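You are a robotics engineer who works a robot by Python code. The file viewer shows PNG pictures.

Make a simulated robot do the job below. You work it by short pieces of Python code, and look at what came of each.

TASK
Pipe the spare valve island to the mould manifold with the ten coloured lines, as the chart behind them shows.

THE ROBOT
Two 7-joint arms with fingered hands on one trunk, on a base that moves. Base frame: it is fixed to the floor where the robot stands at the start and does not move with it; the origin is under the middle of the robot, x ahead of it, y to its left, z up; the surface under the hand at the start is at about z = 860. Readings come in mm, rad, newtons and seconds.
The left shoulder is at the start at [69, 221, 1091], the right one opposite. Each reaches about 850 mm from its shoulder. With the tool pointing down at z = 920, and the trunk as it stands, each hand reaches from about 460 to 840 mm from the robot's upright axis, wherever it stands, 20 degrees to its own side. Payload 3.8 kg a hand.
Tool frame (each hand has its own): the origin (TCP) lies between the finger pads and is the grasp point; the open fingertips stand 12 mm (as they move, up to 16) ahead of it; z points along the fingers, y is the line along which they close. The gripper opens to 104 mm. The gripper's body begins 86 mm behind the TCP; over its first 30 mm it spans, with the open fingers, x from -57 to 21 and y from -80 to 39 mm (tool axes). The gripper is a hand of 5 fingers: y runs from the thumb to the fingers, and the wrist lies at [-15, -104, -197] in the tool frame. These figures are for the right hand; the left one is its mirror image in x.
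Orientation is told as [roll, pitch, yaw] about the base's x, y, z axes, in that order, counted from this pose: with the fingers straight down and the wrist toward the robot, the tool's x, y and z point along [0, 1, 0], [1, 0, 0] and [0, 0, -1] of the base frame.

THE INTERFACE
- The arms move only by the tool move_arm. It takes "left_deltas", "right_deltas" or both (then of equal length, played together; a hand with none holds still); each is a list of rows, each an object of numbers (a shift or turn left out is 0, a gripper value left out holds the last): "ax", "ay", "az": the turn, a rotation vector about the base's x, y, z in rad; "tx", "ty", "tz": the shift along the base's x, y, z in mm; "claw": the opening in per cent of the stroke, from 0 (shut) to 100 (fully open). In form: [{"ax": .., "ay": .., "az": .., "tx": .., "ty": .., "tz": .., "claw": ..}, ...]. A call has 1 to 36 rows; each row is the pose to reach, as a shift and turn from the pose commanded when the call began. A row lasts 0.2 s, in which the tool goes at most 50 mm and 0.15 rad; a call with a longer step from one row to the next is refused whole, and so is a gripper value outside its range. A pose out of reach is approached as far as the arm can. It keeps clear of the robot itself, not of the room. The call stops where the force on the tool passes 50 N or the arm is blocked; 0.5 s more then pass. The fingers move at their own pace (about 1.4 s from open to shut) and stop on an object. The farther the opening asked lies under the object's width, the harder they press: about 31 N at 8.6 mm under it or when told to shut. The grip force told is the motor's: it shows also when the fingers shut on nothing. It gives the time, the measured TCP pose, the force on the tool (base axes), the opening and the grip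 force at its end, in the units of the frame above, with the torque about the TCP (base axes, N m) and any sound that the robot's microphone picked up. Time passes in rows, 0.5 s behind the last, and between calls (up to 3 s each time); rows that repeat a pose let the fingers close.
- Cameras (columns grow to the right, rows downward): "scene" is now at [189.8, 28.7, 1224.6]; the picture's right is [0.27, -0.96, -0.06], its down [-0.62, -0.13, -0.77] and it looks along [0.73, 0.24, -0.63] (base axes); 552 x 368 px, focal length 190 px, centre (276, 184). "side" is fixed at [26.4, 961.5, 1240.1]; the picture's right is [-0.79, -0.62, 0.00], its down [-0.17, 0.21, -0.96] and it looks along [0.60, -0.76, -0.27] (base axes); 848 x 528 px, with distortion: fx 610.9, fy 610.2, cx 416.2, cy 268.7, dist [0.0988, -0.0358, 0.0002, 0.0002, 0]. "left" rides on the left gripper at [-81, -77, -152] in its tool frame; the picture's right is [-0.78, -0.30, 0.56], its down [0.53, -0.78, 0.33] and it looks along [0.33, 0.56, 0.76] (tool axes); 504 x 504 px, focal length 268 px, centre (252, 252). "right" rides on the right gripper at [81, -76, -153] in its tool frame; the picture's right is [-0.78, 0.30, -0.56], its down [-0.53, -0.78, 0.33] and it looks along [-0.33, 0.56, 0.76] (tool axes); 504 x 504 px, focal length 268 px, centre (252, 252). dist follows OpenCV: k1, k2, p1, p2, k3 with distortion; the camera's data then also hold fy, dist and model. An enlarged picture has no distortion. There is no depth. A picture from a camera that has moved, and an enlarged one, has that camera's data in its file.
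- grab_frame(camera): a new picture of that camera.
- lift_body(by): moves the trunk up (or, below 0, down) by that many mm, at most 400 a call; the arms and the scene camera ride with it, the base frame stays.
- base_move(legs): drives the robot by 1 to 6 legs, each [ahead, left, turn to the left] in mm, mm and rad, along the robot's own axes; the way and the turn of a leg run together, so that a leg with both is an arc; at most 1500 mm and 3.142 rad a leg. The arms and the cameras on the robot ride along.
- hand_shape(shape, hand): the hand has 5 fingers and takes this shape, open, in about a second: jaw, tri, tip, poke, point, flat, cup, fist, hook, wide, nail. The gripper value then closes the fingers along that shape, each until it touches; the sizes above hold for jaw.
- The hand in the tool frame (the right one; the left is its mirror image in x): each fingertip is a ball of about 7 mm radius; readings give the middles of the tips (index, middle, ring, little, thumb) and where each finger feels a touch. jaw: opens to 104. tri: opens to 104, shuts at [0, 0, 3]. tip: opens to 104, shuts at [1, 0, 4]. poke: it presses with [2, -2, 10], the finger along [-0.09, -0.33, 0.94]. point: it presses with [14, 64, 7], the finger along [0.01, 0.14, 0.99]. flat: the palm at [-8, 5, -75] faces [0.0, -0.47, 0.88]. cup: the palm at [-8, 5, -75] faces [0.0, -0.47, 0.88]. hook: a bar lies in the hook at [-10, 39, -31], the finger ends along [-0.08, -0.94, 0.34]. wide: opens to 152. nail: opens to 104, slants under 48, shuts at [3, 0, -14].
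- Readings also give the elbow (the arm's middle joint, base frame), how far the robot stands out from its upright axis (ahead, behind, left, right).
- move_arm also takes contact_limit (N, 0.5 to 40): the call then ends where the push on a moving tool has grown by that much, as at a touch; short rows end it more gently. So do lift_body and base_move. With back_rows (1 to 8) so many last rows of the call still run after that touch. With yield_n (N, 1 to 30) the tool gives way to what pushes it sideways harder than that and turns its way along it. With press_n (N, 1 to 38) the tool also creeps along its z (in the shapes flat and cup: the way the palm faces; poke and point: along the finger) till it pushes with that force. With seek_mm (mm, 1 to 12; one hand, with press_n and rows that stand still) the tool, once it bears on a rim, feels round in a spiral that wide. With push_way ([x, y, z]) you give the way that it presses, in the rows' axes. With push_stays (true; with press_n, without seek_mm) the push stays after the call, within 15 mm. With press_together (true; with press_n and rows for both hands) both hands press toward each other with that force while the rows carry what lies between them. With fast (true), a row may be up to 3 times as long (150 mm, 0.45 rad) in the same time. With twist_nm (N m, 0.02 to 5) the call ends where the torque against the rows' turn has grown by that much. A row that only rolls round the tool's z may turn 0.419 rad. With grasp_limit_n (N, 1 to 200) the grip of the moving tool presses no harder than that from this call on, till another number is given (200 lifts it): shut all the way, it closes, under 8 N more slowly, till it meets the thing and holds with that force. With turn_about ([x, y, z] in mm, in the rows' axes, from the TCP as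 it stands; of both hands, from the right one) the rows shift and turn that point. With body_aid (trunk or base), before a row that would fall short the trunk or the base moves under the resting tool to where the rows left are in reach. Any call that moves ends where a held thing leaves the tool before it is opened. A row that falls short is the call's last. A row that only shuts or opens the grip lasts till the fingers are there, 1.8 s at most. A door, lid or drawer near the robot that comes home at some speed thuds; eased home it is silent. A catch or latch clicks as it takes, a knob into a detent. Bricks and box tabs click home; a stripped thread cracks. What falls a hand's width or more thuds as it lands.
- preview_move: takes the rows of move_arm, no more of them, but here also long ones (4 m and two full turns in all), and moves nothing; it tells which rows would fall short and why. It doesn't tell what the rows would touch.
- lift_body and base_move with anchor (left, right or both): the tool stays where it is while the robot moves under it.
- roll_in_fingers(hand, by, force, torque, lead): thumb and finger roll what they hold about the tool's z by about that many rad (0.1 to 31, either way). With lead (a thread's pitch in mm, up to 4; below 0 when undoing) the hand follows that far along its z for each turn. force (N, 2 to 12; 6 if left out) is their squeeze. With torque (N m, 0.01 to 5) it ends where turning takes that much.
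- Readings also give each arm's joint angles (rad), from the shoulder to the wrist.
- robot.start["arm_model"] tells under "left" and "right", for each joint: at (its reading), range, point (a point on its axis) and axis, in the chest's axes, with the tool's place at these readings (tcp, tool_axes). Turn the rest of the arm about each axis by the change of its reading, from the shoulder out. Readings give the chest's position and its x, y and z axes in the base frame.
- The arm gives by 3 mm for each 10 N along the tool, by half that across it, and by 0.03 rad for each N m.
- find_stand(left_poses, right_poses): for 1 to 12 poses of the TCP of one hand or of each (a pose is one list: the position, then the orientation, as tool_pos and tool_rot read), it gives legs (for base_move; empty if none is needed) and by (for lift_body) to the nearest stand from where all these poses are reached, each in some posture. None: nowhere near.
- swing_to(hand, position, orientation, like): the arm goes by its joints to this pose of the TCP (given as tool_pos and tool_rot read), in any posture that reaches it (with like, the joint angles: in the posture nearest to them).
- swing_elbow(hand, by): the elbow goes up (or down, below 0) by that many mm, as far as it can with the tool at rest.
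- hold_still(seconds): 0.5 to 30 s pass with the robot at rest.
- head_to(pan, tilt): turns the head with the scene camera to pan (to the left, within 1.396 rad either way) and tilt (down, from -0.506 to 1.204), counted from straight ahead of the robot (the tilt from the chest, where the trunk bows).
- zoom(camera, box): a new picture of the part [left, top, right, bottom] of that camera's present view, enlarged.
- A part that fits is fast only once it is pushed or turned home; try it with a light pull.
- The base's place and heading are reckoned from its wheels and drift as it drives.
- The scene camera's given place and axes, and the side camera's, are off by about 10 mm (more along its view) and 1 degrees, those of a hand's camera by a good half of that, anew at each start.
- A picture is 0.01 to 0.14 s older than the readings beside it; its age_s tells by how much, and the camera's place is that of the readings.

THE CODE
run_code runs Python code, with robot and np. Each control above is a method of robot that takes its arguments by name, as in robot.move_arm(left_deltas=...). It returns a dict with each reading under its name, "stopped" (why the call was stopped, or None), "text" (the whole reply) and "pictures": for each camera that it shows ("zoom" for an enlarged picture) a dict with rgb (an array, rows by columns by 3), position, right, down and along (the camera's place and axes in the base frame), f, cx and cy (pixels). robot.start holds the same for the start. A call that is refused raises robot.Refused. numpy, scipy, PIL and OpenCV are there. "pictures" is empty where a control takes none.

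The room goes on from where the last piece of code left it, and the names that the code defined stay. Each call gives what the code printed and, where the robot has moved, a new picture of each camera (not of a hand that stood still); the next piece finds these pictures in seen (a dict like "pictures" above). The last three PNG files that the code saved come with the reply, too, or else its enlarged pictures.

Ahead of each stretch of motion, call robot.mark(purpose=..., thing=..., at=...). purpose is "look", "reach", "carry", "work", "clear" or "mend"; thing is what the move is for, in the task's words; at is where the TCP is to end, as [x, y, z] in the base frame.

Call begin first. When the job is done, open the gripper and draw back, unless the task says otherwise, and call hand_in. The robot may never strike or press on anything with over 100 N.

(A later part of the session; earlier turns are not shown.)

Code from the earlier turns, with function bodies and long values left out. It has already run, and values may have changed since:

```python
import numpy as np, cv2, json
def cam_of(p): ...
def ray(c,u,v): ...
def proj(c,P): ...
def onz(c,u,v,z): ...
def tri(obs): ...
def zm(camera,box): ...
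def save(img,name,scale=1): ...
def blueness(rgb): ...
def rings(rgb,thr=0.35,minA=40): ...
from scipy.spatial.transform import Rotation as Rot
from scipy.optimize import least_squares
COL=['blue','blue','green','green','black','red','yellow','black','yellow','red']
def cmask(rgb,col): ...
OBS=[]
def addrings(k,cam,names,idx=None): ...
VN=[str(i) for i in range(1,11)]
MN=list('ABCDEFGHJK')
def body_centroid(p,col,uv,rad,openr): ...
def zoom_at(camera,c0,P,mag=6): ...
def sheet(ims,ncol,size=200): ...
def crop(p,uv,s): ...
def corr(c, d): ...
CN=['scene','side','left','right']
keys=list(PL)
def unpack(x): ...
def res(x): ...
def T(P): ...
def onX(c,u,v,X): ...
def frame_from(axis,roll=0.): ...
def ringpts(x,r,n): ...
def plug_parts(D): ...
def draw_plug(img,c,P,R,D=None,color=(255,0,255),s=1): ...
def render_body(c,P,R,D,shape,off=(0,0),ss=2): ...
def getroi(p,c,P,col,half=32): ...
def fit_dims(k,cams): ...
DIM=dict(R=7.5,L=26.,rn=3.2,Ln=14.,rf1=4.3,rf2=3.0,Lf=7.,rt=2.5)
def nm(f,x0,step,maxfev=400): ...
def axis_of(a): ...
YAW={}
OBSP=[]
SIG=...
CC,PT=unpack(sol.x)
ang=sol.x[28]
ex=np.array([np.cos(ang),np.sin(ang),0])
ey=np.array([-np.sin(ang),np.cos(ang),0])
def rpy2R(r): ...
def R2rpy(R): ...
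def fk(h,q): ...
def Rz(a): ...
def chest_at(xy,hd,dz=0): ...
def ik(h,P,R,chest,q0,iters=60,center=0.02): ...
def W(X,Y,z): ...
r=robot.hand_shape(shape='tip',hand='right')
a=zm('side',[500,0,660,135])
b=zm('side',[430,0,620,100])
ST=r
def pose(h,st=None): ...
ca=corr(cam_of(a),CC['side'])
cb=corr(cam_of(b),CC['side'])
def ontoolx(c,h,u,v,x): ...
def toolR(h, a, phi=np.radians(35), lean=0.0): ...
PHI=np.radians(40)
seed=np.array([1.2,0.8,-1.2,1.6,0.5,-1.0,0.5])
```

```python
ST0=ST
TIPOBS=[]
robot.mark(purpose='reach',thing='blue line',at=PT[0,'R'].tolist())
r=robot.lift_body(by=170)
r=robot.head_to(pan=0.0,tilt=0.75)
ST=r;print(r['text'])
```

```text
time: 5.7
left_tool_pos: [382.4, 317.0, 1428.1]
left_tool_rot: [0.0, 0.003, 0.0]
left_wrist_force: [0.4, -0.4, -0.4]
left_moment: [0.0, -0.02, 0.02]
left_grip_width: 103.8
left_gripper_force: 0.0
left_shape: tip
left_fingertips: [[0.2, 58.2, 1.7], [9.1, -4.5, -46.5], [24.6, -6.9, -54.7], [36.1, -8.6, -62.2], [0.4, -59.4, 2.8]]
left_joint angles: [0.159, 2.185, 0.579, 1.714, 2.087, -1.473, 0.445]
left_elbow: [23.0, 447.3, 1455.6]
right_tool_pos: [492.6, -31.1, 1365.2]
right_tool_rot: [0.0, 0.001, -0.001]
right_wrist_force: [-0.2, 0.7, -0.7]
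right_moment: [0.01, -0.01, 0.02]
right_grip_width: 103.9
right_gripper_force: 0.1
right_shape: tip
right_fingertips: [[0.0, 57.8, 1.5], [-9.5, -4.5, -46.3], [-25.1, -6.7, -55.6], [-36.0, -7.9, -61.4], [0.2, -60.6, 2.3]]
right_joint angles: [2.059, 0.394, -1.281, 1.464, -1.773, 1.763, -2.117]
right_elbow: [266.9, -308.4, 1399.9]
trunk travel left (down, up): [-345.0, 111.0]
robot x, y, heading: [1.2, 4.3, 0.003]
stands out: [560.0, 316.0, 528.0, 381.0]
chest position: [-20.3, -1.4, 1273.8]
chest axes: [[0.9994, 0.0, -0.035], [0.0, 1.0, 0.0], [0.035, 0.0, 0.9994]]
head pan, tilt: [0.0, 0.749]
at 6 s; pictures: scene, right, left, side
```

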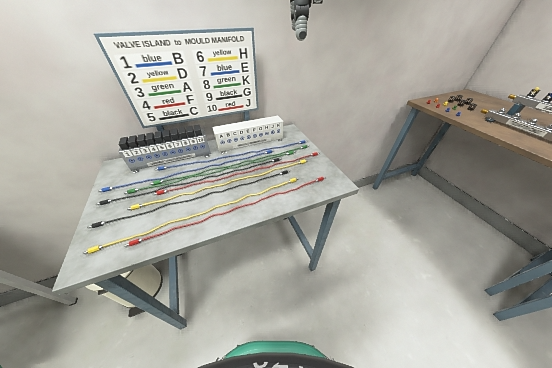

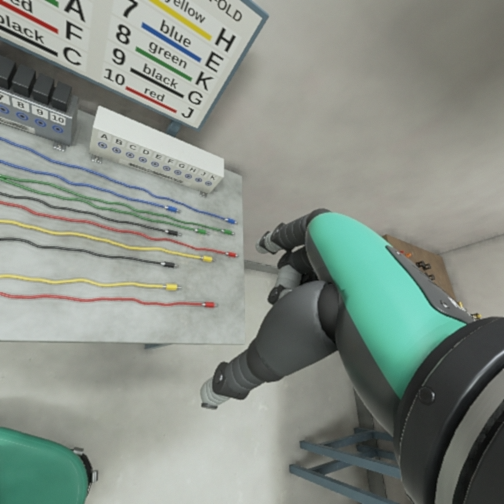

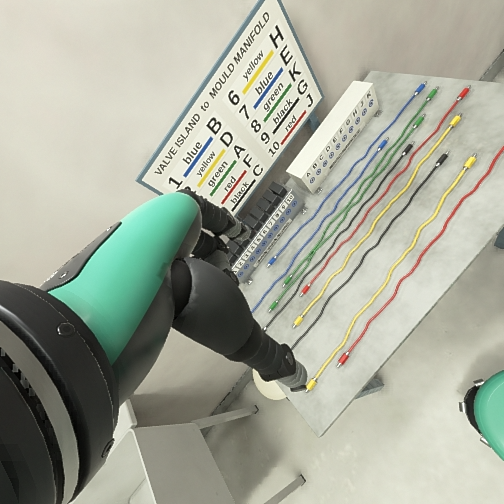

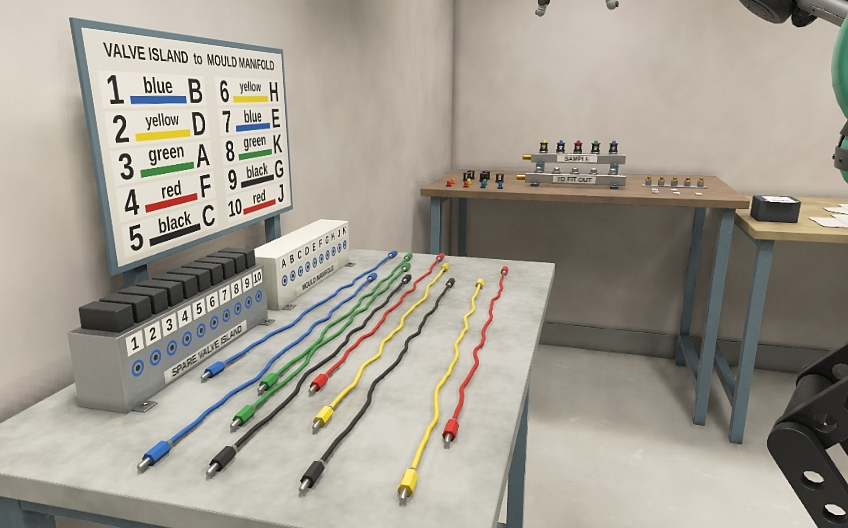

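```python
SIZE={'scene':(552,368),'side':(848,528),'left':(504,504),'right':(504,504)}
PN=VN+MN
# state: camera mounts, table pose per stand, port layout
G=dict(cc={n:CC[n].copy() for n in CN},ep=[np.array([*PT['1'][:2],ang])],pitch=31.54,gap=374.5,zp=906.6,zb=864.2)
EP=0
def portT(n,g=None):
    g=g or G
    i=PN.index(n); return np.array([0,-(i*g['pitch'] if i<10 else g['gap']+(i-10)*g['pitch']),g['zp']])
def t2b(P,e=None,g=None):
    g=g or G; e=g['ep'][EP if e is None else e]
    return np.asarray(P,float)@Rz(e[2]).T+[e[0],e[1],0]
def b2t(P,e=None,g=None):
    g=g or G; e=g['ep'][EP if e is None else e]
    return (np.asarray(P,float)-[e[0],e[1],0])@Rz(e[2])
def camT(name,c,e=None,g=None):
    # corrected camera, expressed in the table frame (origin under port 1, x into the blocks)
    g=g or G; e=EP if e is None else e
    if name=='side': e=0
    o=corr(c,g['cc'][name]);R=Rz(g['ep'][e][2])
    o['position']=b2t(o['position'],e,g)
    for k in('right','down','along'): o[k]=o[k]@R
    return o
ROBS=[(cn,c,0,k,u,v) for cn,c,k,u,v in OBS]
POBS=[(cn,c,0,k,u,v) for cn,c,k,u,v in OBSP]
PLT={k:b2t(PT[k]) for k in keys}
def cur(cam): return robot.grab_frame(camera=cam)['pictures'][cam]
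def collect(cam,c0=None,tol=9.,names=None,show=None):
    c0=c0 or cam_of(cur(cam));ct=camT(cam,c0);Wd,H=SIZE[cam];out=[];done=set();ims=[]
    for n in (names or PN):
        if n in done: continue
        P=portT(n);d=P-ct['position']
        if d@ct['along']<30 or d[0]/np.linalg.norm(d)<0.25: continue
        uv=proj(ct,P)
        if not(8<uv[0]<Wd-8 and 8<uv[1]<H-8): continue
        mag=float(np.clip(2.2*np.linalg.norm(d)/ct['f'],1.5,6))
        p=zoom_at(cam,ct,P+[0,-40,0],mag) or zoom_at(cam,ct,P,mag)
        cz=camT(cam,cam_of(p));done.add(n);ims.append(p['rgb'])
        for u,v,A in rings(p['rgb']):
            dd=ray(cz,u,v);Q=cz['position']+dd*(-cz['position'][0]/dd[0])
            es=[np.linalg.norm(portT(m)-Q) for m in PN];m=PN[int(np.argmin(es))]
            Aexp=np.pi*10.3**2*(cz['f']/((Q-cz['position'])@cz['along']))**2*abs(dd[0])/(dd@cz['along'])
            if min(es)<tol and 0.88<A/Aexp<1.15 and m not in [o[3] for o in out]:
                out.append((cam,cam_of(p),EP,m,u,v));done.add(m)
            elif show: print('skip',m,round(min(es),1),round(A/Aexp,2))
    return out
EXTRA=[]
def adjust(verbose=True):
    global G,PLT
    ne=len(G['ep'])
    def un(x):
        g=dict(cc={n:x[6*i:6*i+6] for i,n in enumerate(CN)},pitch=x[24],gap=x[25],zp=x[26],zb=x[27],ep=[x[28+3*i:31+3*i] for i in range(ne)])
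        o=28+3*ne
        return g,{k:np.r_[x[o+2*i:o+2*i+2],x[27]] for i,k in enumerate(keys)}
    groups={}
    for ob in ROBS+POBS: groups.setdefault(id(ob[1]) if ob[0]=='side' else (ob[0],ob[2],tuple(np.round(ob[1]['position'],2)),round(ob[1]['f'],2),round(ob[1]['cx'],2),round(ob[1]['cy'],2)),[]).append(ob)
    def rs(x):
        g,pl=un(x);r=[]
        for obs in groups.values():
            c=camT(obs[0][0],obs[0][1],obs[0][2],g)
            P=np.array([portT(o[3],g) if isinstance(o[3],str) else pl[o[3]] for o in obs]);uv=np.array([o[4:6] for o in obs])
            s=np.array([0.3 if isinstance(o[3],str) else 0.6 for o in obs])
            r.append(((proj(c,P)-uv)*(np.linalg.norm(P-c['position'],axis=1)/c['f']/s)[:,None]).ravel())
        for n in CN: r.append(g['cc'][n]/SIG[n])
        for f in EXTRA: r.append(np.atleast_1d(f(g)))
        return np.concatenate(r)
    x0=np.r_[np.concatenate([G['cc'][n] for n in CN]),G['pitch'],G['gap'],G['zp'],G['zb'],np.concatenate(G['ep']),np.concatenate([PLT0[k][:2] for k in keys])]
    s=least_squares(rs,x0,loss='soft_l1',x_scale='jac',max_nfev=15)
    G,pl=un(s.x);PLT0.update(pl)
    if verbose:
        sd=np.sqrt(np.diag(np.linalg.inv(s.jac.T@s.jac)))
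        print('rms',np.sqrt(np.mean(s.fun**2)).round(2),'n',len(ROBS),len(POBS))
        for n in CN: print(n,np.round(G['cc'][n],4))
        print('pitch gap zp zb',np.round(s.x[24:28],2),np.round(sd[24:28],2));print('ep',np.round(s.x[28:28+3*ne],4),np.round(sd[28:28+3*ne],3))
PLT0=dict(PLT)
for cam in ['scene','left','right']:
    o=collect(cam,show=True);print(cam,[x[3] for x in o]);ROBS+=o
import time;t0=time.time();adjust();print(time.time()-t0)
```

```text
skip 4 1.3 1.03
skip 5 1.4 1.05
skip 6 1.5 1.03
skip 7 1.7 1.02
skip A 2.4 0.96
skip B 2.6 0.97
skip C 2.6 0.97
scene ['1', '2', '3', '4', '5', '6', '7', '8', '9', '10', 'A', 'B', 'C', 'D', 'E', 'F', 'G', 'H', 'J', 'K']
skip 5 1.4 1.04
skip 6 1.3 1.02
skip 7 1.4 1.01
skip A 1.5 0.97
skip B 1.5 0.96
skip F 1.8 0.96
skip G 1.8 0.96
skip H 1.9 0.96
left ['1', '2', '3', '4', '5', '6', '7', '8', '9', '10', 'A', 'B', 'C', 'D', 'E', 'F', 'G', 'H', 'J', 'K']
skip E 4.2 0.95
right ['8', '9', '10', 'A', 'B', 'C', 'D', 'E', 'F', 'G', 'H', 'J', 'K']
rms 0.6 n 123 58
scene [-3.2156  8.2327 -3.1588  0.013   0.0015 -0.0052]
side [ 5.6428 -1.2884 17.4263 -0.0055 -0.0033 -0.0016]
left [-6.7054 10.5304 -4.5057  0.0003  0.0038 -0.0011]
right [ -0.8696  -7.5808 -12.5969  -0.0031   0.0137   0.0032]
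pitch gap zp zb [ 31.92 378.76 907.61 864.72] [0.03 0.4  3.28 3.27]
ep [737.5906 605.8506   0.3946] [1.265 2.583 0.003]
18.724712371826172
at 6 s; pictures: 110_zoom.png, 111_zoom.png, 112_zoom.png
```

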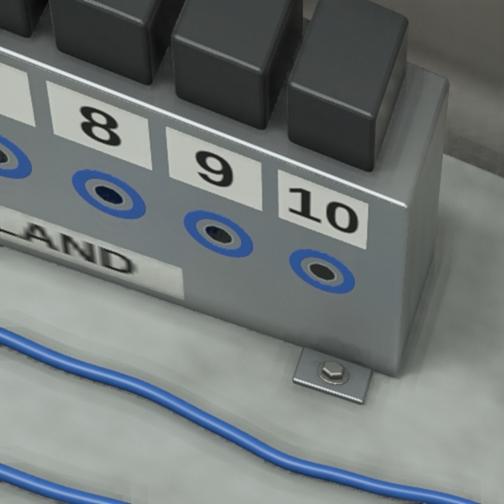

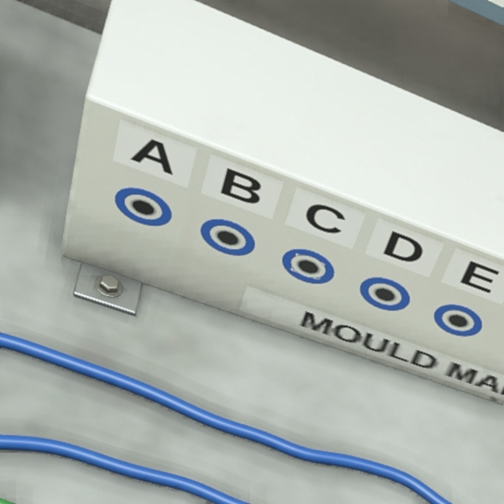

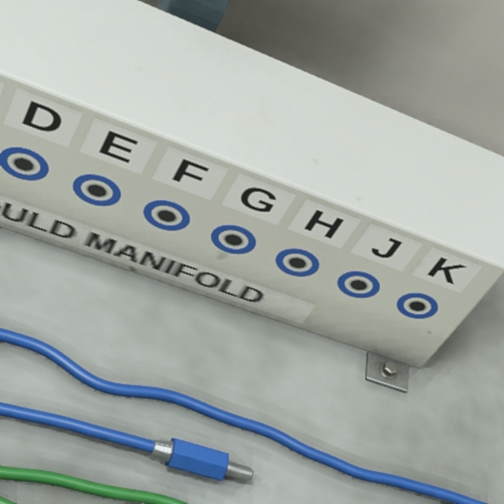

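```python
XT=np.array([1.,0,0]);YT=np.array([0,1.,0]);ZT=np.array([0,0,1.])
def chest_now(st=None):
    st=st or ST; return np.array(st['chest position']),np.array(st['chest axes']).T
def chestT_for(xb,yb):
    p,R=chest_now();x,y,hd=ST['robot x, y, heading']
    return np.array([xb,yb,0])+Rz(-hd)@(p-[x,y,0]),Rz(-hd)@R
for k in keys: print(k,np.round(PLT0[k],1))
for xb in [-690,-665]:
    ch=chestT_for(xb,-333);print('stand',xb)
    for h,items in [('left',[('0L',PLT0[0,'L'],YT),('1L',PLT0[1,'L'],YT),('5L',PLT0[5,'L'],YT),('8L',PLT0[8,'L'],YT),('9L',PLT0[9,'L'],YT),('1',portT('1')-15*XT,XT),('10',portT('10')-15*XT,XT)]),('right',[('0R',PLT0[0,'R'],-YT),('7R',PLT0[7,'R'],-YT),('8R',PLT0[8,'R'],-YT),('9R',PLT0[9,'R'],-YT),('K',portT('K')-15*XT,XT)])]:
        for nme,P,aa in items:
            q,err,mg,pts=ik(h,P,toolR(h,aa,PHI),ch,seed)
            print('  ',nme,round(err,1),round(mg,2),np.round(q,2),'elbow',np.round(pts[3]),'wrist',np.round(pts[5]))
```

```text
(0, 'L') [-37.4 -97.9 864.7]
(0, 'R') [ -79.5 -768.6  864.7]
(1, 'L') [-96.5  96.  864.7]
(1, 'R') [ -96.5 -575.7  864.7]
(2, 'L') [-128.3  -83.7  864.7]
(2, 'R') [-122.9 -756.4  864.7]
(3, 'L') [-143.7    3.4  864.7]
(3, 'R') [-143.8 -668.5  864.7]
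(4, 'L') [-170.9   86.9  864.7]
(4, 'R') [-170.9 -583.2  864.7]
(5, 'L') [-193.2  -98.5  864.7]
(5, 'R') [-197.1 -770.5  864.7]
(6, 'L') [-236.   -17.7  864.7]
(6, 'R') [-227.  -689.7  864.7]
(7, 'L') [-273.6   88.3  864.7]
(7, 'R') [-264.6 -581.8  864.7]
(8, 'L') [-369.6   77.4  864.7]
(8, 'R') [-322.7 -592.7  864.7]
(9, 'L') [-388.5  -28.9  864.7]
(9, 'R') [-358.3 -700.7  864.7]
stand -690
   0L 0.0 0.62 [ 0.94  0.22 -1.02  0.83 -0.08 -1.17  0.55] elbow [-432.  -81. 1106.] wrist [-142. -213. 1025.]
   1L 0.0 0.97 [ 0.73  0.75 -0.91  1.23  0.08 -1.03  0.46] elbow [-509.   63. 1107.] wrist [-201.  -19. 1025.]
   5L 0.0 0.47 [ 0.52  0.55 -0.93  1.68 -0.2  -1.54  0.61] elbow [-533.   15. 1050.] wrist [-298. -214. 1025.]
   8L 0.0 0.28 [ 0.17  1.45 -1.01  2.24 -0.11 -1.31  1.12] elbow [-647.  169. 1215.] wrist [-474.  -38. 1025.]
   9L 0.0 0.2 [ 0.03  1.08 -0.91  2.31 -0.3  -1.62  0.92] elbow [-653.  129. 1115.] wrist [-493. -144. 1025.]
   1 0.0 0.37 [ 1.02  0.44 -0.28  0.4   1.4  -1.15 -2.4 ] elbow [-431.   -2. 1149.] wrist [-130.  104. 1068.]
   10 0.0 0.68 [ 0.94  0.28 -0.88  0.92  1.32 -0.71 -1.62] elbow [-433.  -61. 1110.] wrist [-130. -183. 1068.]
   0R 0.0 1.0 [ 0.78  0.67 -0.91  1.13  0.07 -1.01  0.43] elbow [-495. -724. 1106.] wrist [-184. -653. 1025.]
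   7R 0.0 0.39 [ 0.31  0.62 -0.86  1.93 -0.31 -1.62  0.61] elbow [-587. -713. 1037.] wrist [-369. -466. 1025.]
   8R 0.0 0.36 [ 0.12  0.71 -0.81  2.11 -0.38 -1.65  0.64] elbow [-633. -734. 1040.] wrist [-427. -477. 1025.]
   9R 0.0 0.27 [ 0.17  1.24 -0.96  2.24 -0.15 -1.47  0.98] elbow [-641. -828. 1158.] wrist [-463. -585. 1025.]
   K 0.0 0.44 [ 0.99  0.44 -0.32  0.48  1.42 -1.13 -2.35] elbow [-437. -676. 1141.] wrist [-130. -771. 1068.]
stand -665
   0L 0.0 0.7 [ 0.87  0.3  -1.01  1.02 -0.09 -1.26  0.56] elbow [-423.  -56. 1092.] wrist [-142. -213. 1025.]
   1L 0.0 0.93 [ 0.67  0.82 -0.91  1.37  0.08 -1.07  0.5 ] elbow [-503.   80. 1110.] wrist [-201.  -19. 1025.]
   5L 0.0 0.43 [ 0.45  0.58 -0.91  1.78 -0.23 -1.57  0.61] elbow [-526.   23. 1045.] wrist [-298. -214. 1025.]
   8L 0.0 0.22 [ 0.13  1.5  -1.05  2.29 -0.16 -1.32  1.2 ] elbow [-626.  172. 1229.] wrist [-474.  -38. 1025.]
   9L 0.0 0.15 [-0.03  1.12 -0.92  2.36 -0.34 -1.64  0.97] elbow [-638.  135. 1123.] wrist [-493. -144. 1025.]
   1 0.0 0.73 [ 0.81  0.55 -0.32  0.76  1.48 -1.13 -2.23] elbow [-447.   26. 1112.] wrist [-130.  104. 1068.]
   10 0.0 0.77 [ 0.88  0.37 -0.92  1.11  1.25 -0.69 -1.48] elbow [-423.  -36. 1100.] wrist [-130. -183. 1068.]
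   0R 0.0 0.95 [ 0.71  0.75 -0.91  1.28  0.07 -1.06  0.47] elbow [-490. -743. 1106.] wrist [-184. -653. 1025.]
   7R 0.0 0.37 [ 0.22  0.64 -0.83  2.01 -0.35 -1.64  0.61] elbow [-583. -717. 1033.] wrist [-369. -466. 1025.]
   8R 0.0 0.34 [ 0.03  0.72 -0.79  2.18 -0.44 -1.66  0.65] elbow [-629. -737. 1039.] wrist [-427. -477. 1025.]
   9R 0.0 0.22 [ 0.12  1.29 -0.98  2.3  -0.19 -1.48  1.05] elbow [-623. -834. 1170.] wrist [-463. -585. 1025.]
   K 0.0 0.76 [ 0.8   0.54 -0.33  0.8   1.46 -1.12 -2.2 ] elbow [-450. -701. 1108.] wrist [-130. -771. 1068.]
at 6 s; pictures: none, as the robot has not moved
```

```python
XB,YB=-675,-333
def dirT(deg): return np.array([np.cos(np.radians(deg)),np.sin(np.radians(deg)),0])
ch=chestT_for(XB,YB)
hov={'left':(np.array([-130,-90,1000.]),toolR('left',dirT(55),PHI)),'right':(np.array([-150,-755,1000.]),toolR('right',-YT,PHI))}
x,y,hd=ST['robot x, y, heading']
robot.mark(purpose='reach',thing='blue line',at=t2b(PLT0[0,'R']).tolist())
for h in ['right','left']:
    P,R=hov[h];q,err,mg,pts=ik(h,P,R,ch,seed)
    Pb=Rz(hd)@(P-[XB,YB,0])+[x,y,0];Rb=Rz(hd)@R
    try:
        ST=robot.swing_to(hand=h,position=Pb.tolist(),orientation=R2rpy(Rb).tolist(),like=q.tolist())
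        print(h,np.round(q,2),ST['stopped'],ST['time'],ST[h+'_tool_pos'],ST[h+'_joint angles'],np.round(Pb,1))
    except robot.Refused as e: print(h,'refused',e)
print(ST['text'])
```

```text
right [ 0.86  1.11 -1.01  1.83  0.34 -1.37  0.51] None 9.9 [528.9, -416.4, 998.9] [0.857, 1.114, -1.004, 1.831, 0.339, -1.361, 0.51] [ 527.5 -416.1 1000. ]
left [ 0.83  0.98 -1.01  1.98  0.36 -1.14  0.18] None 12.9 [545.8, 248.7, 999.1] [0.799, 0.963, -0.979, 1.983, 0.339, -1.154, 0.169] [ 545.5  248.9 1000. ]
time: 12.9
left_tool_pos: [545.8, 248.7, 999.1]
left_tool_rot: [0.703, 0.0, -0.609]
left_wrist_force: [0.7, -0.1, -0.2]
left_moment: [0.0, 0.0, -0.03]
left_grip_width: 103.8
left_gripper_force: 0.1
left_shape: tip
left_fingertips: [[0.2, 58.2, 1.7], [9.1, -4.5, -46.5], [24.6, -6.9, -54.7], [36.1, -8.6, -62.2], [0.4, -59.4, 2.8]]
left_joint angles: [0.799, 0.963, -0.979, 1.983, 0.339, -1.154, 0.169]
left_elbow: [162.4, 444.9, 1150.4]
right_tool_pos: [529.1, -416.2, 999.2]
right_tool_rot: [-0.697, 0.0, 0.005]
right_wrist_force: [0.3, 0.4, -0.3]
right_moment: [0.0, 0.02, -0.02]
right_grip_width: 103.9
right_gripper_force: 0.0
right_shape: tip
right_fingertips: [[0.0, 57.8, 1.5], [-9.5, -4.5, -46.3], [-25.1, -6.7, -55.6], [-36.0, -7.9, -61.4], [0.2, -60.6, 2.3]]
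right_joint angles: [0.883, 1.119, -1.031, 1.831, 0.346, -1.36, 0.517]
right_elbow: [146.4, -473.0, 1183.5]
trunk travel left (down, up): [-345.0, 111.0]
robot x, y, heading: [1.2, 4.3, 0.003]
stands out: [606.0, 316.0, 524.0, 547.0]
chest position: [-19.9, -1.1, 1273.6]
chest axes: [[0.9994, 0.0, -0.0342], [0.0, 1.0, -0.0001], [0.0342, 0.0001, 0.9994]]
head pan, tilt: [0.0, 0.749]
at 13 s; pictures: scene, right, left, side
```

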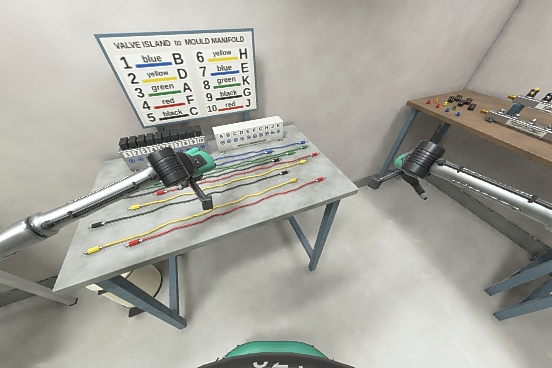

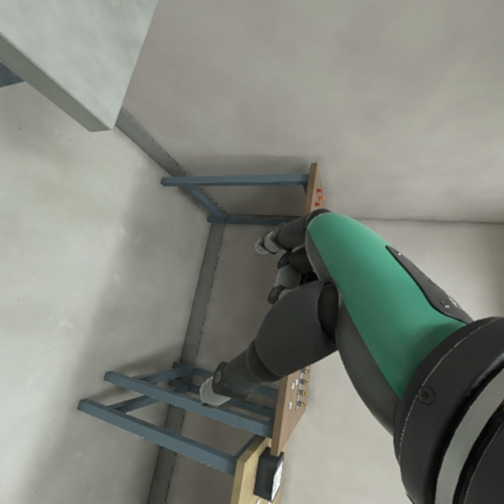

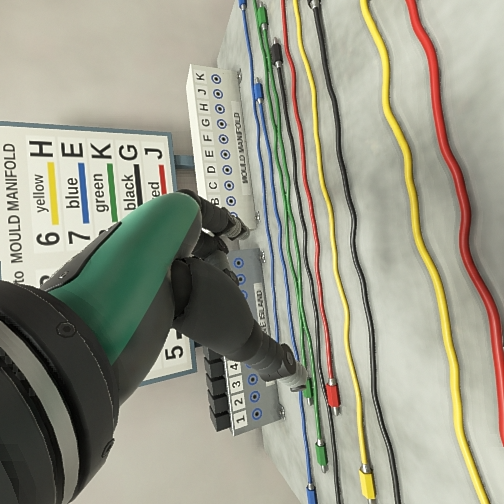

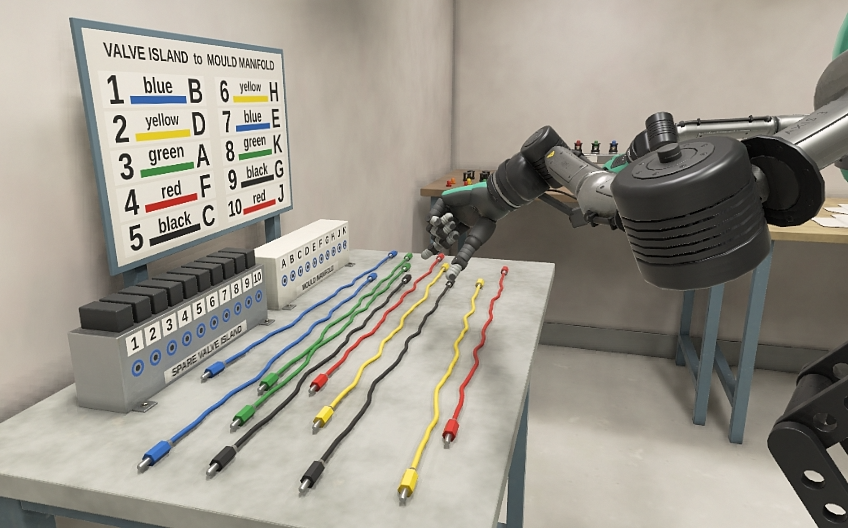

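```python
o=collect('left');print([x[3] for x in o]);ROBS+=o
tgt=t2b([XB,YB,0]);x,y,hd=ST['robot x, y, heading'];th=G['ep'][0][2]-hd
d=Rz(-hd-th/2)@(tgt-[x,y,0])/np.sinc(th/2/np.pi)
print(tgt,d,th)
ST=robot.base_move(legs=[[float(d[0]),float(d[1]),float(th)]])
print(ST['text'])
G['ep'].append(G['ep'][0].copy());EP=1
save(np.zeros((8,8,3)),'a.png')
```

```text
['3', '2', '1', '10', 'E', 'D', 'C', 'B', 'K', 'J', 'H', 'G', 'F']
[242.47223246  38.9539714    0.        ] [244.9260858  -13.76377734   0.        ] 0.3915822636591652
time: 15.9
left_tool_pos: [647.3, 473.1, 999.9]
left_tool_rot: [0.702, 0.0, -0.209]
left_wrist_force: [0.7, 0.8, -0.1]
left_moment: [-0.03, 0.05, 0.0]
left_grip_width: 103.8
left_gripper_force: 0.2
left_shape: tip
left_fingertips: [[0.2, 58.2, 1.7], [9.1, -4.5, -46.5], [24.6, -6.9, -54.7], [36.1, -8.6, -62.2], [0.4, -59.4, 2.8]]
left_joint angles: [0.799, 0.962, -0.977, 1.981, 0.339, -1.154, 0.169]
left_elbow: [217.3, 508.9, 1150.1]
right_tool_pos: [890.0, -145.9, 1000.1]
right_tool_rot: [-0.697, 0.001, 0.403]
right_wrist_force: [0.5, 0.2, -0.2]
right_moment: [-0.03, 0.0, 0.04]
right_grip_width: 103.9
right_gripper_force: 0.0
right_shape: tip
right_fingertips: [[0.0, 57.8, 1.5], [-9.5, -4.5, -46.3], [-25.1, -6.7, -55.6], [-36.0, -7.9, -61.4], [0.2, -60.6, 2.3]]
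right_joint angles: [0.883, 1.119, -1.031, 1.831, 0.346, -1.358, 0.517]
right_elbow: [557.3, -348.3, 1183.4]
trunk travel left (down, up): [-345.0, 111.0]
robot x, y, heading: [238.2, 31.9, 0.401]
stands out: [607.0, 390.0, 523.0, 547.0]
chest position: [223.5, 24.8, 1274.4]
chest axes: [[0.9212, 0.3875, -0.0352], [-0.3877, 0.9218, 0.0], [0.0325, 0.0136, 0.9994]]
head pan, tilt: [0.0, 0.749]
at 16 s; pictures: scene, right, left, side, a.png
```

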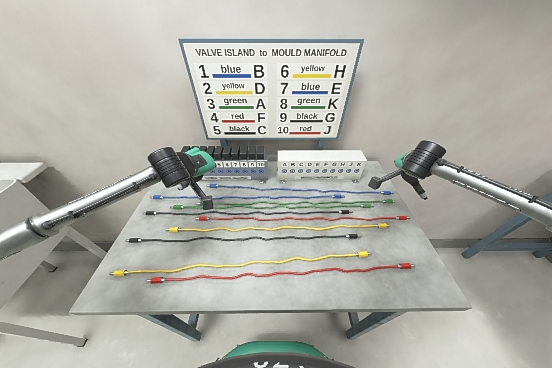

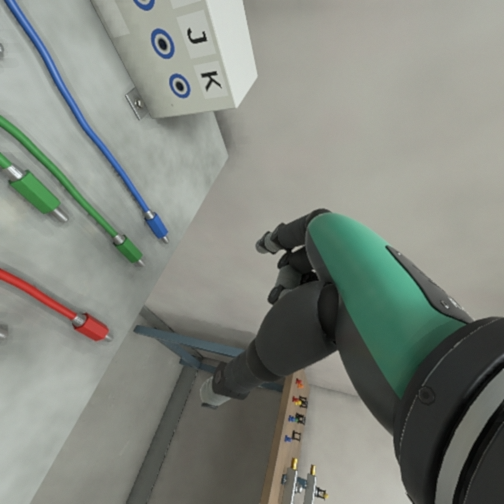

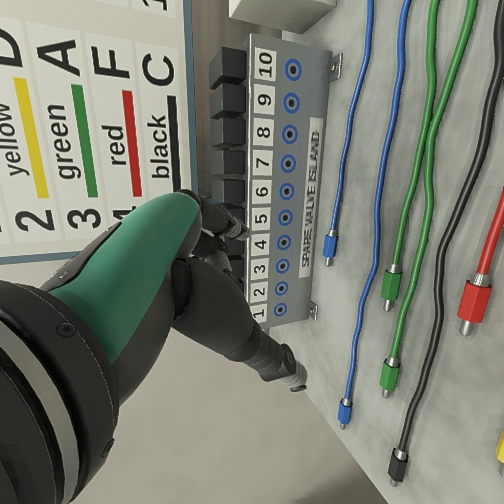

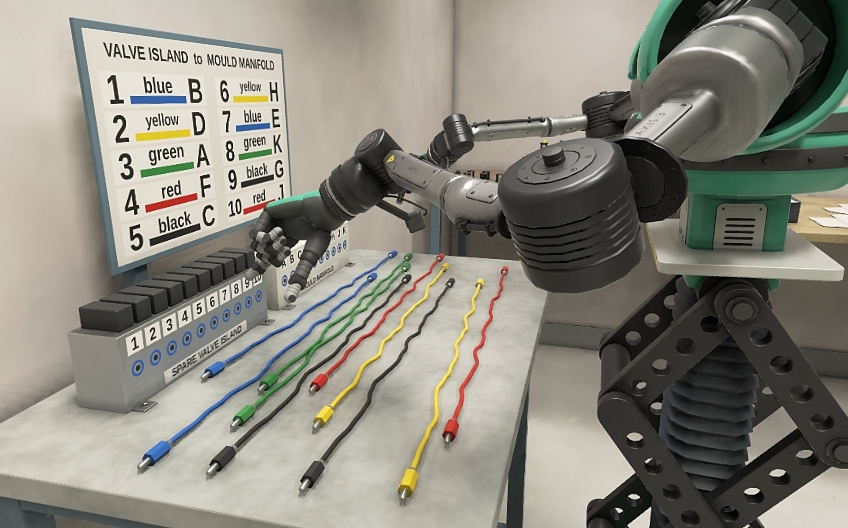

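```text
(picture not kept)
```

```python
YAWT={k:YAW[k]-ang for k in keys}
def fit2d(p,c,P,yaw,col):
    m,off=getroi(p,c,P,col,half=28)
    if m.size==0 or m.sum()<30: return None
    def f(x): return (render_body(c,P+x[0]*c['right']+x[1]*c['down'],frame_from(axis_of(yaw+x[2]/30)),DIM,m.shape,off)*(1-2*m)).sum()
    # coarse start by correlation
    r=render_body(c,P,frame_from(axis_of(yaw)),DIM,m.shape,off)
    cc=cv2.filter2D((2*m-1).astype(np.float32),-1,r.astype(np.float32),borderType=cv2.BORDER_CONSTANT)
    iy,ix=np.unravel_index(np.argmax(cc),cc.shape);s=((P-c['position'])@c['along'])/c['f']
    x0=[(ix-r.shape[1]//2)*s,(iy-r.shape[0]//2)*s,0]
    so=nm(f,x0,[1,1,2],200);Q=P+so.x[0]*c['right']+so.x[1]*c['down']
    r=render_body(c,Q,frame_from(axis_of(yaw+so.x[2]/30)),DIM,m.shape,off)
    return proj(c,Q),yaw+so.x[2]/30,(r*m).sum()/max(r.sum(),1),Q
def plug_view(cam,c0,P,fov=70):
    ct=camT(cam,c0);d=P-ct['position']
    if d@ct['along']<20: return None
    mag=float(np.clip(SIZE[cam][1]/(fov*ct['f']/(d@ct['along'])),1,6))
    p=zoom_at(cam,ct,P,mag)
    return None if p is None else (p,camT(cam,cam_of(p)))
for cam in ['scene','left','right']:
    c0=cam_of(cur(cam))
    o=collect(cam,c0,tol=13);print(cam,[x[3] for x in o]);ROBS+=o
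    for k in keys:
        if COL[k[0]]=='black': continue
        v=plug_view(cam,c0,PLT0[k])
        if v is None: continue
        f=fit2d(v[0],v[1],PLT0[k],YAWT[k],COL[k[0]])
        if f and f[2]>0.93:
            POBS.append((cam,cam_of(v[0]),EP,k,*f[0]));print('  ',k,np.round(f[3]-PLT0[k],1),round(np.degrees(f[1]-YAWT[k]),1),round(f[2],3))
from scipy.sparse import lil_matrix
def rotm(v):
    return cv2.Rodrigues(np.asarray(v,float))[0]
def corr(c,d):
    R=np.stack([c['right'],c['down'],c['along']],1)
    R=R@(1.5*np.eye(3)-0.5*R.T@R)
    R2=R@rotm(d[3:6])
    o=dict(c);o['position']=c['position']+R@d[:3];o['right'],o['down'],o['along']=R2.T
    return o
def Rz(a):
    c,s=np.cos(a),np.sin(a);return np.array([[c,-s,0],[s,c,0],[0,0,1.]])
def viewkey(ob): return (ob[0],0 if ob[0]=='side' else ob[2],tuple(np.round(ob[1]['position'],1)))
NUI={}
def normobs(ob):
    c=ob[1];return [(ob[4]-c['cx'])/c['f'],(ob[5]-c['cy'])/c.get('fy',c['f'])]
def adjust(verbose=True,sp=0.4,sr=0.001):
    global G
    ne=len(G['ep']);groups={}
    for ob in ROBS+POBS: groups.setdefault(viewkey(ob),[]).append(ob)
    vk=list(groups);ids={n:i for i,n in enumerate(PN+keys)}
    data=[(groups[k][0][1],np.array([ids[o[3]] for o in groups[k]]),np.array([normobs(o) for o in groups[k]]),np.array([0.2 if isinstance(o[3],str) else 0.5 for o in groups[k]])) for k in vk]
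    o1=28+3*ne;o2=o1+2*len(keys)
    def un(x):
        g=dict(cc={n:x[6*i:6*i+6] for i,n in enumerate(CN)},pitch=x[24],gap=x[25],zp=x[26],zb=x[27],ep=[x[28+3*i:31+3*i] for i in range(ne)])
        return g,np.vstack([[portT(n,g) for n in PN],np.c_[x[o1:o2].reshape(-1,2),np.full(len(keys),x[27])]])
    def rs(x):
        g,PP=un(x);r=[]
        for j,(k,(c0,ii,xy,s)) in enumerate(zip(vk,data)):
            nu=x[o2+6*j:o2+6*j+6];c=corr(camT(k[0],c0,k[1],g),nu);d=PP[ii]-c['position'];z=d@c['along']
            r.append(((np.c_[d@c['right']/z,d@c['down']/z]-xy)*(z/s)[:,None]).ravel());r.append(nu/[sp,sp,sp,sr,sr,sr])
        for n in CN: r.append(g['cc'][n]/SIG[n])
        for f in EXTRA: r.append(np.atleast_1d(f(g)))
        return np.concatenate(r)
    x0=np.r_[np.concatenate([G['cc'][n] for n in CN]),G['pitch'],G['gap'],G['zp'],G['zb'],np.concatenate(G['ep']),np.concatenate([PLT0[k][:2] for k in keys]),np.concatenate([NUI.get(k,np.zeros(6)) for k in vk])]
    s=least_squares(rs,x0,loss='soft_l1',f_scale=1.5,x_scale='jac',max_nfev=12)
    G,PP=un(s.x)
    for i,k in enumerate(keys): PLT0[k]=PP[20+i]
    for j,k in enumerate(vk): NUI[k]=s.x[o2+6*j:o2+6*j+6]
    if verbose:
        sd=np.sqrt(np.diag(np.linalg.inv(s.jac.T@s.jac)))
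        print('rms',np.sqrt(np.mean(s.fun**2)).round(2),'n',len(ROBS),len(POBS))
        for i,n in enumerate(CN): print(n,np.round(G['cc'][n],4),np.round(sd[6*i:6*i+6],4))
        print('pitch gap zp zb',np.round(s.x[24:28],2),np.round(sd[24:28],2));print('ep',np.round(s.x[28:o1],4),np.round(sd[28:o1],3))
        if verbose>1:
            for k in vk: print(k[:2],len(groups[k]),np.round(NUI[k][:3],2),np.round(NUI[k][3:]*1000,2))
t0=time.time();adjust(2);print(time.time()-t0)
```

```text
scene ['10', 'A', 'B', 'C', 'D', 'E', 'F']
   (0, 'L') [-3.  13.8 -3.1] 2.5 0.953
   (0, 'R') [ 3.2 13.2  3.3] 1.5 0.962
   (1, 'L') [-5.1 16.  -5.2] 1.3 0.97
   (1, 'R') [ 1.  10.9  1.1] -1.7 0.938
   (2, 'R') [ 3.1 12.4  3.2] 0.4 0.971
   (3, 'L') [-4.6 13.4 -4.7] 1.8 0.976
   (3, 'R') [ 2.2 10.6  2.3] 0.9 0.957
   (5, 'L') [-3.9 10.8 -4. ] 1.5 0.969
   (5, 'R') [ 3.6 10.8  3.7] -0.6 0.977
   (6, 'L') [-5.  11.7 -5.1] 2.8 0.985
   (6, 'R') [2.5 9.2 2.6] -0.5 0.991
   (8, 'L') [-7.2 11.5 -7.4] 1.1 0.973
   (8, 'R') [1.6 6.2 1.7] 1.1 0.988
   (9, 'L') [-6.5  9.4 -6.6] 1.6 0.973
   (9, 'R') [2.9 7.4 3. ] 0.8 0.953
left []
   (2, 'L') [-4.6 14.8  1. ] -0.4 0.958
   (3, 'L') [-5.2 15.  -0.3] 1.8 0.968
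   (5, 'L') [-4.4 14.1  0.9] 1.3 0.977
right ['J']
   (0, 'R') [14.  12.6 -4.3] -2.1 0.985
   (2, 'R') [12.9 12.1 -5. ] 0.2 0.994
   (3, 'R') [11.9 12.6 -7.7] 1.1 0.996
   (5, 'R') [11.5 10.8 -4.4] -0.0 0.991
rms 5.34 n 144 80
scene [-3.2078  8.2175 -3.0802  0.013   0.0016 -0.0051] [1.7697 1.9659 2.7854 0.0013 0.0019 0.0017]
side [ 5.6423 -1.2888 17.4289 -0.0055 -0.0033 -0.0016] [2.979  1.7428 2.5447 0.0011 0.0024 0.0016]
left [-6.7199 10.4993 -4.6265  0.0003  0.0038 -0.001 ] [1.7804 2.1047 2.4436 0.0019 0.0017 0.0016]
right [ -0.8611  -7.5733 -12.5844  -0.0031   0.0136   0.0031] [1.8094 2.5917 2.4998 0.0028 0.0017 0.0023]
pitch gap zp zb [ 31.92 378.74 907.6  864.73] [0.07 0.88 1.91 1.98]
ep [737.6212 605.8487   0.3946 735.741  608.9741   0.3958] [3.005 1.396 0.002 4.433 3.739 0.007]
('scene', 0) 40 [-0.02  0.02 -0.11] [-0.01 -0.04  0.01]
('side', 0) 39 [-0. -0.  0.] [ 0.   -0.01 -0.03]
('right', 0) 22 [-0.02 -0.   -0.07] [ 0.02 -0.09  0.06]
('left', 0) 27 [0.01 0.07 0.08] [-0.09 -0.01 -0.04]
('scene', 0) 20 [-0.04  0.    0.08] [ 0.   -0.03 -0.15]
('left', 0) 20 [-0.02 -0.02 -0.09] [ 0.02 -0.03  0.11]
('right', 0) 13 [ 0.01 -0.01  0.1 ] [0.   0.03 0.01]
('left', 0) 13 [-0.4  -1.98 -2.19] [ 4.74 -1.58  0.86]
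('scene', 1) 22 [ 1.34 -0.34  1.17] [ 0.54  9.65 10.53]
('right', 1) 5 [ 0.34  0.59 -0.07] [-0.17  0.86 -1.99]
('left', 1) 3 [-0.28 -1.49  0.43] [ 2.09 -0.82 -0.75]
3.089632511138916
at 16 s; pictures: 179_zoom.png, 180_zoom.png, 181_zoom.png
```

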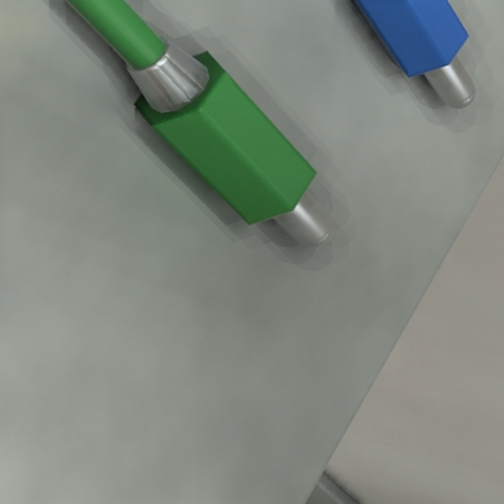

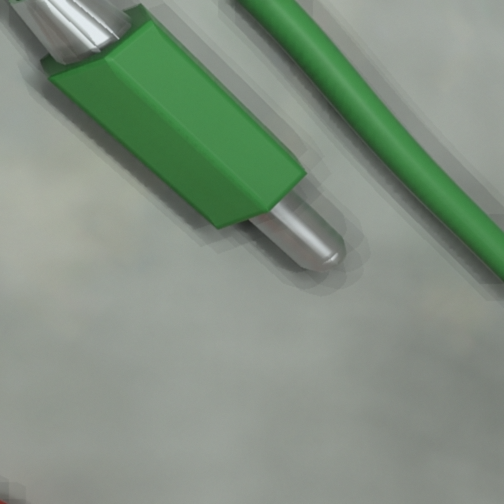

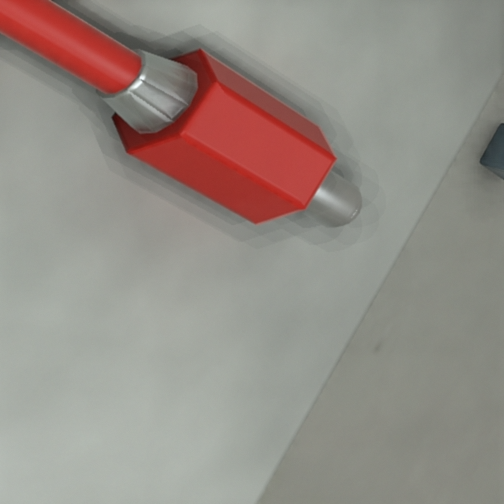

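```python
class Sol: pass
def gn(rs,x0,eps,iters=8,c=2.0,nprior=None):
    x=x0.copy()
    for it in range(iters):
        r=rs(x);J=np.stack([(rs(x+np.eye(len(x))[i]*eps[i])-r)/eps[i] for i in range(len(x))],1)
        w=(1+(r/c)**2)**-0.25 if it>1 else np.ones_like(r)
        dx=np.linalg.lstsq(J*w[:,None]*eps,-r*w,rcond=None)[0]*eps;x+=dx
        if np.max(np.abs(dx/eps))<5 and it>2: break
    s=Sol();s.x=x;s.fun=rs(x);s.jac=J*w[:,None];return s
def adjust(verbose=True,sp=0.4,sr=0.001):
    global G
    ne=len(G['ep']);groups={}
    for ob in ROBS+POBS: groups.setdefault(viewkey(ob),[]).append(ob)
    vk=list(groups);ids={n:i for i,n in enumerate(PN+keys)}
    data=[(groups[k][0][1],np.array([ids[o[3]] for o in groups[k]]),np.array([normobs(o) for o in groups[k]]),np.array([0.2 if isinstance(o[3],str) else 0.5 for o in groups[k]])) for k in vk]
    o1=28+3*ne;o2=o1+2*len(keys)
    def un(x):
        g=dict(cc={n:x[6*i:6*i+6] for i,n in enumerate(CN)},pitch=x[24],gap=x[25],zp=x[26],zb=x[27],ep=[x[28+3*i:31+3*i] for i in range(ne)])
        return g,np.vstack([[portT(n,g) for n in PN],np.c_[x[o1:o2].reshape(-1,2),np.full(len(keys),x[27])]])
    def rs(x,parts=False):
        g,PP=un(x);r=[]
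        for j,(k,(c0,ii,xy,s)) in enumerate(zip(vk,data)):
            nu=x[o2+6*j:o2+6*j+6];c=corr(camT(k[0],c0,k[1],g),nu);d=PP[ii]-c['position'];z=d@c['along']
            r.append(((np.c_[d@c['right']/z,d@c['down']/z]-xy)*(z/s)[:,None]).ravel());r.append(nu/[sp,sp,sp,sr,sr,sr])
        for n in CN: r.append(g['cc'][n]/SIG[n])
        for f in EXTRA: r.append(np.atleast_1d(f(g)))
        return r if parts else np.concatenate(r)
    x0=np.r_[np.concatenate([G['cc'][n] for n in CN]),G['pitch'],G['gap'],G['zp'],G['zb'],np.concatenate(G['ep']),np.concatenate([PLT0[k][:2] for k in keys]),np.concatenate([NUI.get(k,np.zeros(6)) for k in vk])]
    e6=[1e-2]*3+[1e-5]*3
    eps=np.array(e6*4+[1e-3,1e-2,1e-2,1e-2]+[1e-2,1e-2,1e-5]*ne+[1e-2]*(2*len(keys))+e6*len(vk))
    s=gn(rs,x0,eps)
    G,PP=un(s.x)
    for i,k in enumerate(keys): PLT0[k]=PP[20+i]
    for j,k in enumerate(vk): NUI[k]=s.x[o2+6*j:o2+6*j+6]
    if verbose:
        sd=np.sqrt(np.diag(np.linalg.inv(s.jac.T@s.jac)))
        print('rms',np.sqrt(np.mean(s.fun**2)).round(2),'n',len(ROBS),len(POBS))
        for i,n in enumerate(CN): print(n,np.round(G['cc'][n],4),np.round(sd[6*i:6*i+6],4))
        print('pitch gap zp zb',np.round(s.x[24:28],2),np.round(sd[24:28],2));print('ep',np.round(s.x[28:o1],4),np.round(sd[28:o1],3))
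        if verbose>1:
            rp=rs(s.x,True)
            for j,k in enumerate(vk): print(k[:2],len(groups[k]),np.round(NUI[k][:3],2),np.round(NUI[k][3:]*1000,2),'rms',np.sqrt(np.mean(rp[2*j]**2)).round(2))
ROBS=[o for o in ROBS if o[2]==0]
adjust(2)
for cam in ['scene','left','right']:
    o=collect(cam,tol=8);print(cam,[x[3] for x in o]);ROBS+=o
adjust(2)
def noimg(): save(np.zeros((8,8,3)),'a.png')
noimg()
```

```text
rms 0.32 n 136 80
scene [-2.4085  5.0343  0.5996  0.0146 -0.0013 -0.0063] [1.1963 1.0685 1.8693 0.0011 0.0013 0.0012]
side [ 1.9628 -3.1389 14.7611 -0.0063 -0.0052 -0.0024] [2.1777 1.1929 1.905  0.0011 0.0019 0.0015]
left [-8.4546  5.0529 -4.6737 -0.0037  0.0004 -0.0014] [0.9773 1.1651 1.6944 0.0015 0.0012 0.0012]
right [ 3.7137 -3.8843 -6.2199  0.01    0.0063  0.0057] [1.0872 1.4956 1.5947 0.0017 0.0014 0.0018]
pitch gap zp zb [ 31.99 379.81 907.74 864.77] [0.04 0.46 1.19 1.21]
ep [743.3764 609.5148   0.3956 730.3556 618.8432   0.4156] [1.913 0.931 0.002 1.849 1.029 0.002]
('scene', 0) 40 [ 0.12  0.17 -0.26] [-0.43  0.56  0.4 ] rms 0.33
('side', 0) 39 [ 0.01 -0.01  0.01] [-0.04 -0.04 -0.02] rms 0.15
('right', 0) 22 [-0.01 -0.3   0.04] [ 1.29 -0.2  -0.34] rms 0.25
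('left', 0) 27 [-0.08  0.19 -0.1 ] [-0.38  0.01 -0.95] rms 0.26
('scene', 0) 20 [-0.09  0.02 -0.03] [-0.1  -0.36  0.16] rms 0.16
('left', 0) 20 [-0.05 -0.1   0.09] [ 0.79 -0.11 -0.  ] rms 0.15
('right', 0) 13 [0.16 0.06 0.06] [-0.59  0.61  0.58] rms 0.08
('left', 0) 13 [-0.09 -0.01  0.02] [-0.4  -0.17  1.12] rms 0.11
('scene', 1) 15 [-0.04 -0.16  0.3 ] [ 0.64 -0.2  -0.62] rms 0.27
('left', 1) 3 [ 0.15 -0.03 -0.03] [-0.05  0.28 -0.15] rms 0.35
('right', 1) 4 [-0.1   0.18 -0.13] [-0.37 -0.27 -0.11] rms 0.29
scene ['5', '6', '7', '8', '9', '10', 'A', 'B', 'C', 'D', 'E', 'F', 'G', 'H', 'J', 'K']
left ['1', '2', '3', '4', '5', '6', '7', '8', '9', '10']
right ['J', 'K']
rms 0.32 n 164 80
scene [-2.516   5.0346  1.0049  0.0144 -0.0012 -0.0063] [1.013  1.0527 1.8301 0.0011 0.0013 0.0012]
side [ 2.1771 -3.0145 15.1462 -0.0063 -0.0054 -0.0025] [2.0547 1.1622 1.7299 0.0011 0.0018 0.0014]
left [-8.0788  5.0576 -4.3914 -0.0041  0.0001 -0.0017] [0.8976 1.0685 1.6569 0.0014 0.0011 0.001 ]
right [ 3.3698 -3.5936 -5.7642  0.0103  0.0062  0.006 ] [0.9499 1.4661 1.5299 0.0017 0.0013 0.0017]
pitch gap zp zb [ 31.97 379.62 907.6  864.67] [0.03 0.34 1.12 1.15]
ep [743.2232 609.4052   0.3957 730.4486 618.4553   0.4153] [1.825 0.815 0.002 1.778 0.814 0.002]
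('scene', 0) 40 [ 0.12  0.19 -0.31] [-0.32  0.46  0.34] rms 0.32
('side', 0) 39 [ 0.01 -0.01  0.01] [-0.04 -0.04 -0.02] rms 0.16
('right', 0) 22 [-0.   -0.33  0.02] [ 1.55 -0.16 -0.51] rms 0.25
('left', 0) 27 [-0.11  0.18 -0.12] [-0.18  0.   -0.83] rms 0.28
('scene', 0) 20 [-0.12  0.   -0.  ] [-0.01 -0.49  0.06] rms 0.16
('left', 0) 20 [-0.04 -0.12  0.17] [ 0.98 -0.08  0.14] rms 0.17
('right', 0) 13 [0.15 0.05 0.06] [-0.45  0.63  0.4 ] rms 0.08
('left', 0) 13 [-0.1  -0.04 -0.05] [-0.23 -0.24  1.35] rms 0.11
('scene', 1) 31 [-0.01 -0.17  0.32] [ 0.42  0.01 -0.45] rms 0.21
('left', 1) 13 [ 0.19  0.03 -0.  ] [-0.57  0.32 -0.54] rms 0.25
('right', 1) 6 [-0.11  0.22 -0.1 ] [-0.66 -0.33  0.22] rms 0.37
at 16 s; pictures: a.png
```

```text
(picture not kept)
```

```python
HANDS=['left','right']
def poseT(h,st=None):
    P,R=pose(h,st);return b2t(P),Rz(-G['ep'][EP][2])@R
def vecT(v): return Rz(-G['ep'][EP][2])@np.asarray(v,float)
def vecB(v): return Rz(G['ep'][EP][2])@np.asarray(v,float)
def tips(h,st=None):
    t=np.array((st or ST)[h+'_fingertips']);return t[0],t[4]
def pinchT(h,st=None):
    P,R=poseT(h,st);a,b=tips(h,st);return P+R@((a+b)/2)
CLAW={'left':100.,'right':100.}
def mkrows(h,poses,claws=None):
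    P0,Rr=poseT(h);rows=[]
    for i,(P,R) in enumerate(poses):
        d=vecB(P-P0);w=vecB(Rot.from_matrix(R@Rr.T).as_rotvec())
        row=dict(tx=float(d[0]),ty=float(d[1]),tz=float(d[2]),ax=float(w[0]),ay=float(w[1]),az=float(w[2]))
        if claws is not None and claws[i] is not None: row['claw']=float(claws[i])
        rows.append(row)
    return rows
from scipy.interpolate import PchipInterpolator
def plan(way,vmax=38.,wmax=0.12,nmin=2,ease=True):
    # way: {hand:[(P,R),...]} with equally many waypoints; a smooth path through them from the present pose
    hs=list(way);pts={h:[poseT(h)]+list(way[h]) for h in hs};n=len(pts[hs[0]])
    seg=[max(max(np.linalg.norm(pts[h][i+1][0]-pts[h][i][0])/vmax,Rot.from_matrix(pts[h][i+1][1]@pts[h][i][1].T).magnitude()/wmax) for h in hs) for i in range(n-1)]
    s=np.r_[0,np.cumsum(np.maximum(seg,0.3))];fs={}
    for h in hs:
        Rr=pts[h][0][1];Y=np.array([np.r_[P,Rot.from_matrix(R@Rr.T).as_rotvec()] for P,R in pts[h]])
        fs[h]=(PchipInterpolator(s,Y),Rr)
    N=max(nmin,int(np.ceil(s[-1]))+(1 if ease else 0))
    while True:
        v=np.ones(N)
        if ease and N>=3: v[0]=0.55;v[-1]=0.45
        u=np.cumsum(v)/v.sum()*s[-1];out={};ok=True
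        for h in hs:
            f,Rr=fs[h];Y=f(np.r_[0,u]);out[h]=[(y[:3],Rot.from_rotvec(y[3:]).as_matrix()@Rr) for y in Y[1:]]
            D=np.diff(Y,axis=0)
            if np.linalg.norm(D[:,:3],axis=1).max()>48 or np.linalg.norm(D[:,3:],axis=1).max()>0.145: ok=False
        if ok: return out
        N+=1
def brief(hs=HANDS):
    print('t',ST['time'],'stopped',ST['stopped'],[l for l in ST['text'].split('\n') if not l.split(':')[0] in KNOWN])
    for h in hs:
        P,R=poseT(h);a,b=tips(h)
        print(' ',h,'pinch',np.round(pinchT(h),1),'F',np.round(vecT(ST[h+'_wrist_force']),1),'w',ST[h+'_grip_width'],'gf',ST[h+'_gripper_force'],'tips',a,b,'q',np.round(ST[h+'_joint angles'],2))
KNOWN=set(l.split(':')[0] for l in ST['text'].split('\n'))
def go(way,claw=None,claw_at=0,vmax=38.,wmax=0.12,nmin=2,ease=True,hold=0,**kw):
    global ST
    pl=plan(way,vmax,wmax,nmin,ease);args={}
    for h in pl:
        ps=pl[h]+[pl[h][-1]]*hold;cl=None
        if claw and h in claw: cl=[claw[h] if i>=claw_at else None for i in range(len(ps))];CLAW[h]=claw[h]
        args[h+'_deltas']=mkrows(h,ps,cl)
    ST=robot.move_arm(**args,**kw);return ST
PIN=np.array([0,0,4.5])
def at(Pp,R,pin=None): return (np.asarray(Pp,float)-R@(PIN if pin is None else pin),R)
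for k in [(0,'L'),(0,'R')]: print(k,PLT0[k].round(1),np.degrees(YAWT[k]))
RL=toolR('left',dirT(55),PHI);RR=toolR('right',dirT(-91),PHI)
robot.mark(purpose='reach',thing='blue line',at=t2b(PLT0[0,'R']).tolist())
go({'left':[at([-66,-100,905],RL)],'right':[at(PLT0[0,'R']+[0,2,32],RR)]},claw={'left':25,'right':25},vmax=25,nmin=6)
brief()
a=zm('side',[160,270,300,390]);b=zm('left',[190,170,330,310]);c=zm('right',[170,170,310,310])
save(a['rgb'],'a.png');save(np.hstack([b['rgb'],c['rgb']]),'b.png',1.4)
```

```text
(0, 'L') [-37.7 -97.8 864.7] 84.95736155950708
(0, 'R') [ -79.8 -769.5  864.7] -90.59263844049292
t 17.8 stopped None ["left joints allow a turn about the tool's z of: [1.92, -2.269]", "right joints allow a turn about the tool's z of: [1.222, -1.222]"]
  left pinch [ -67.3 -100.5  904.5] F [ 0.5 -0.4 -0.4] w 23.8 gf 0.0 tips [-0.6 14.8  2.7] [  0.3 -16.8   1.8] q [ 0.79  0.72 -1.04  1.54  0.21 -0.92  0.15]
  right pinch [ -81.1 -766.2  897.1] F [-1.4 -0.5 -0.4] w 23.3 gf 0.0 tips [ 1.7 16.4  2.3] [  0.1 -16.5   2.4] q [ 0.9   0.76 -1.09  1.26  0.19 -1.1   0.49]
at 18 s; pictures: scene, right, left, side, a.png, b.png
```

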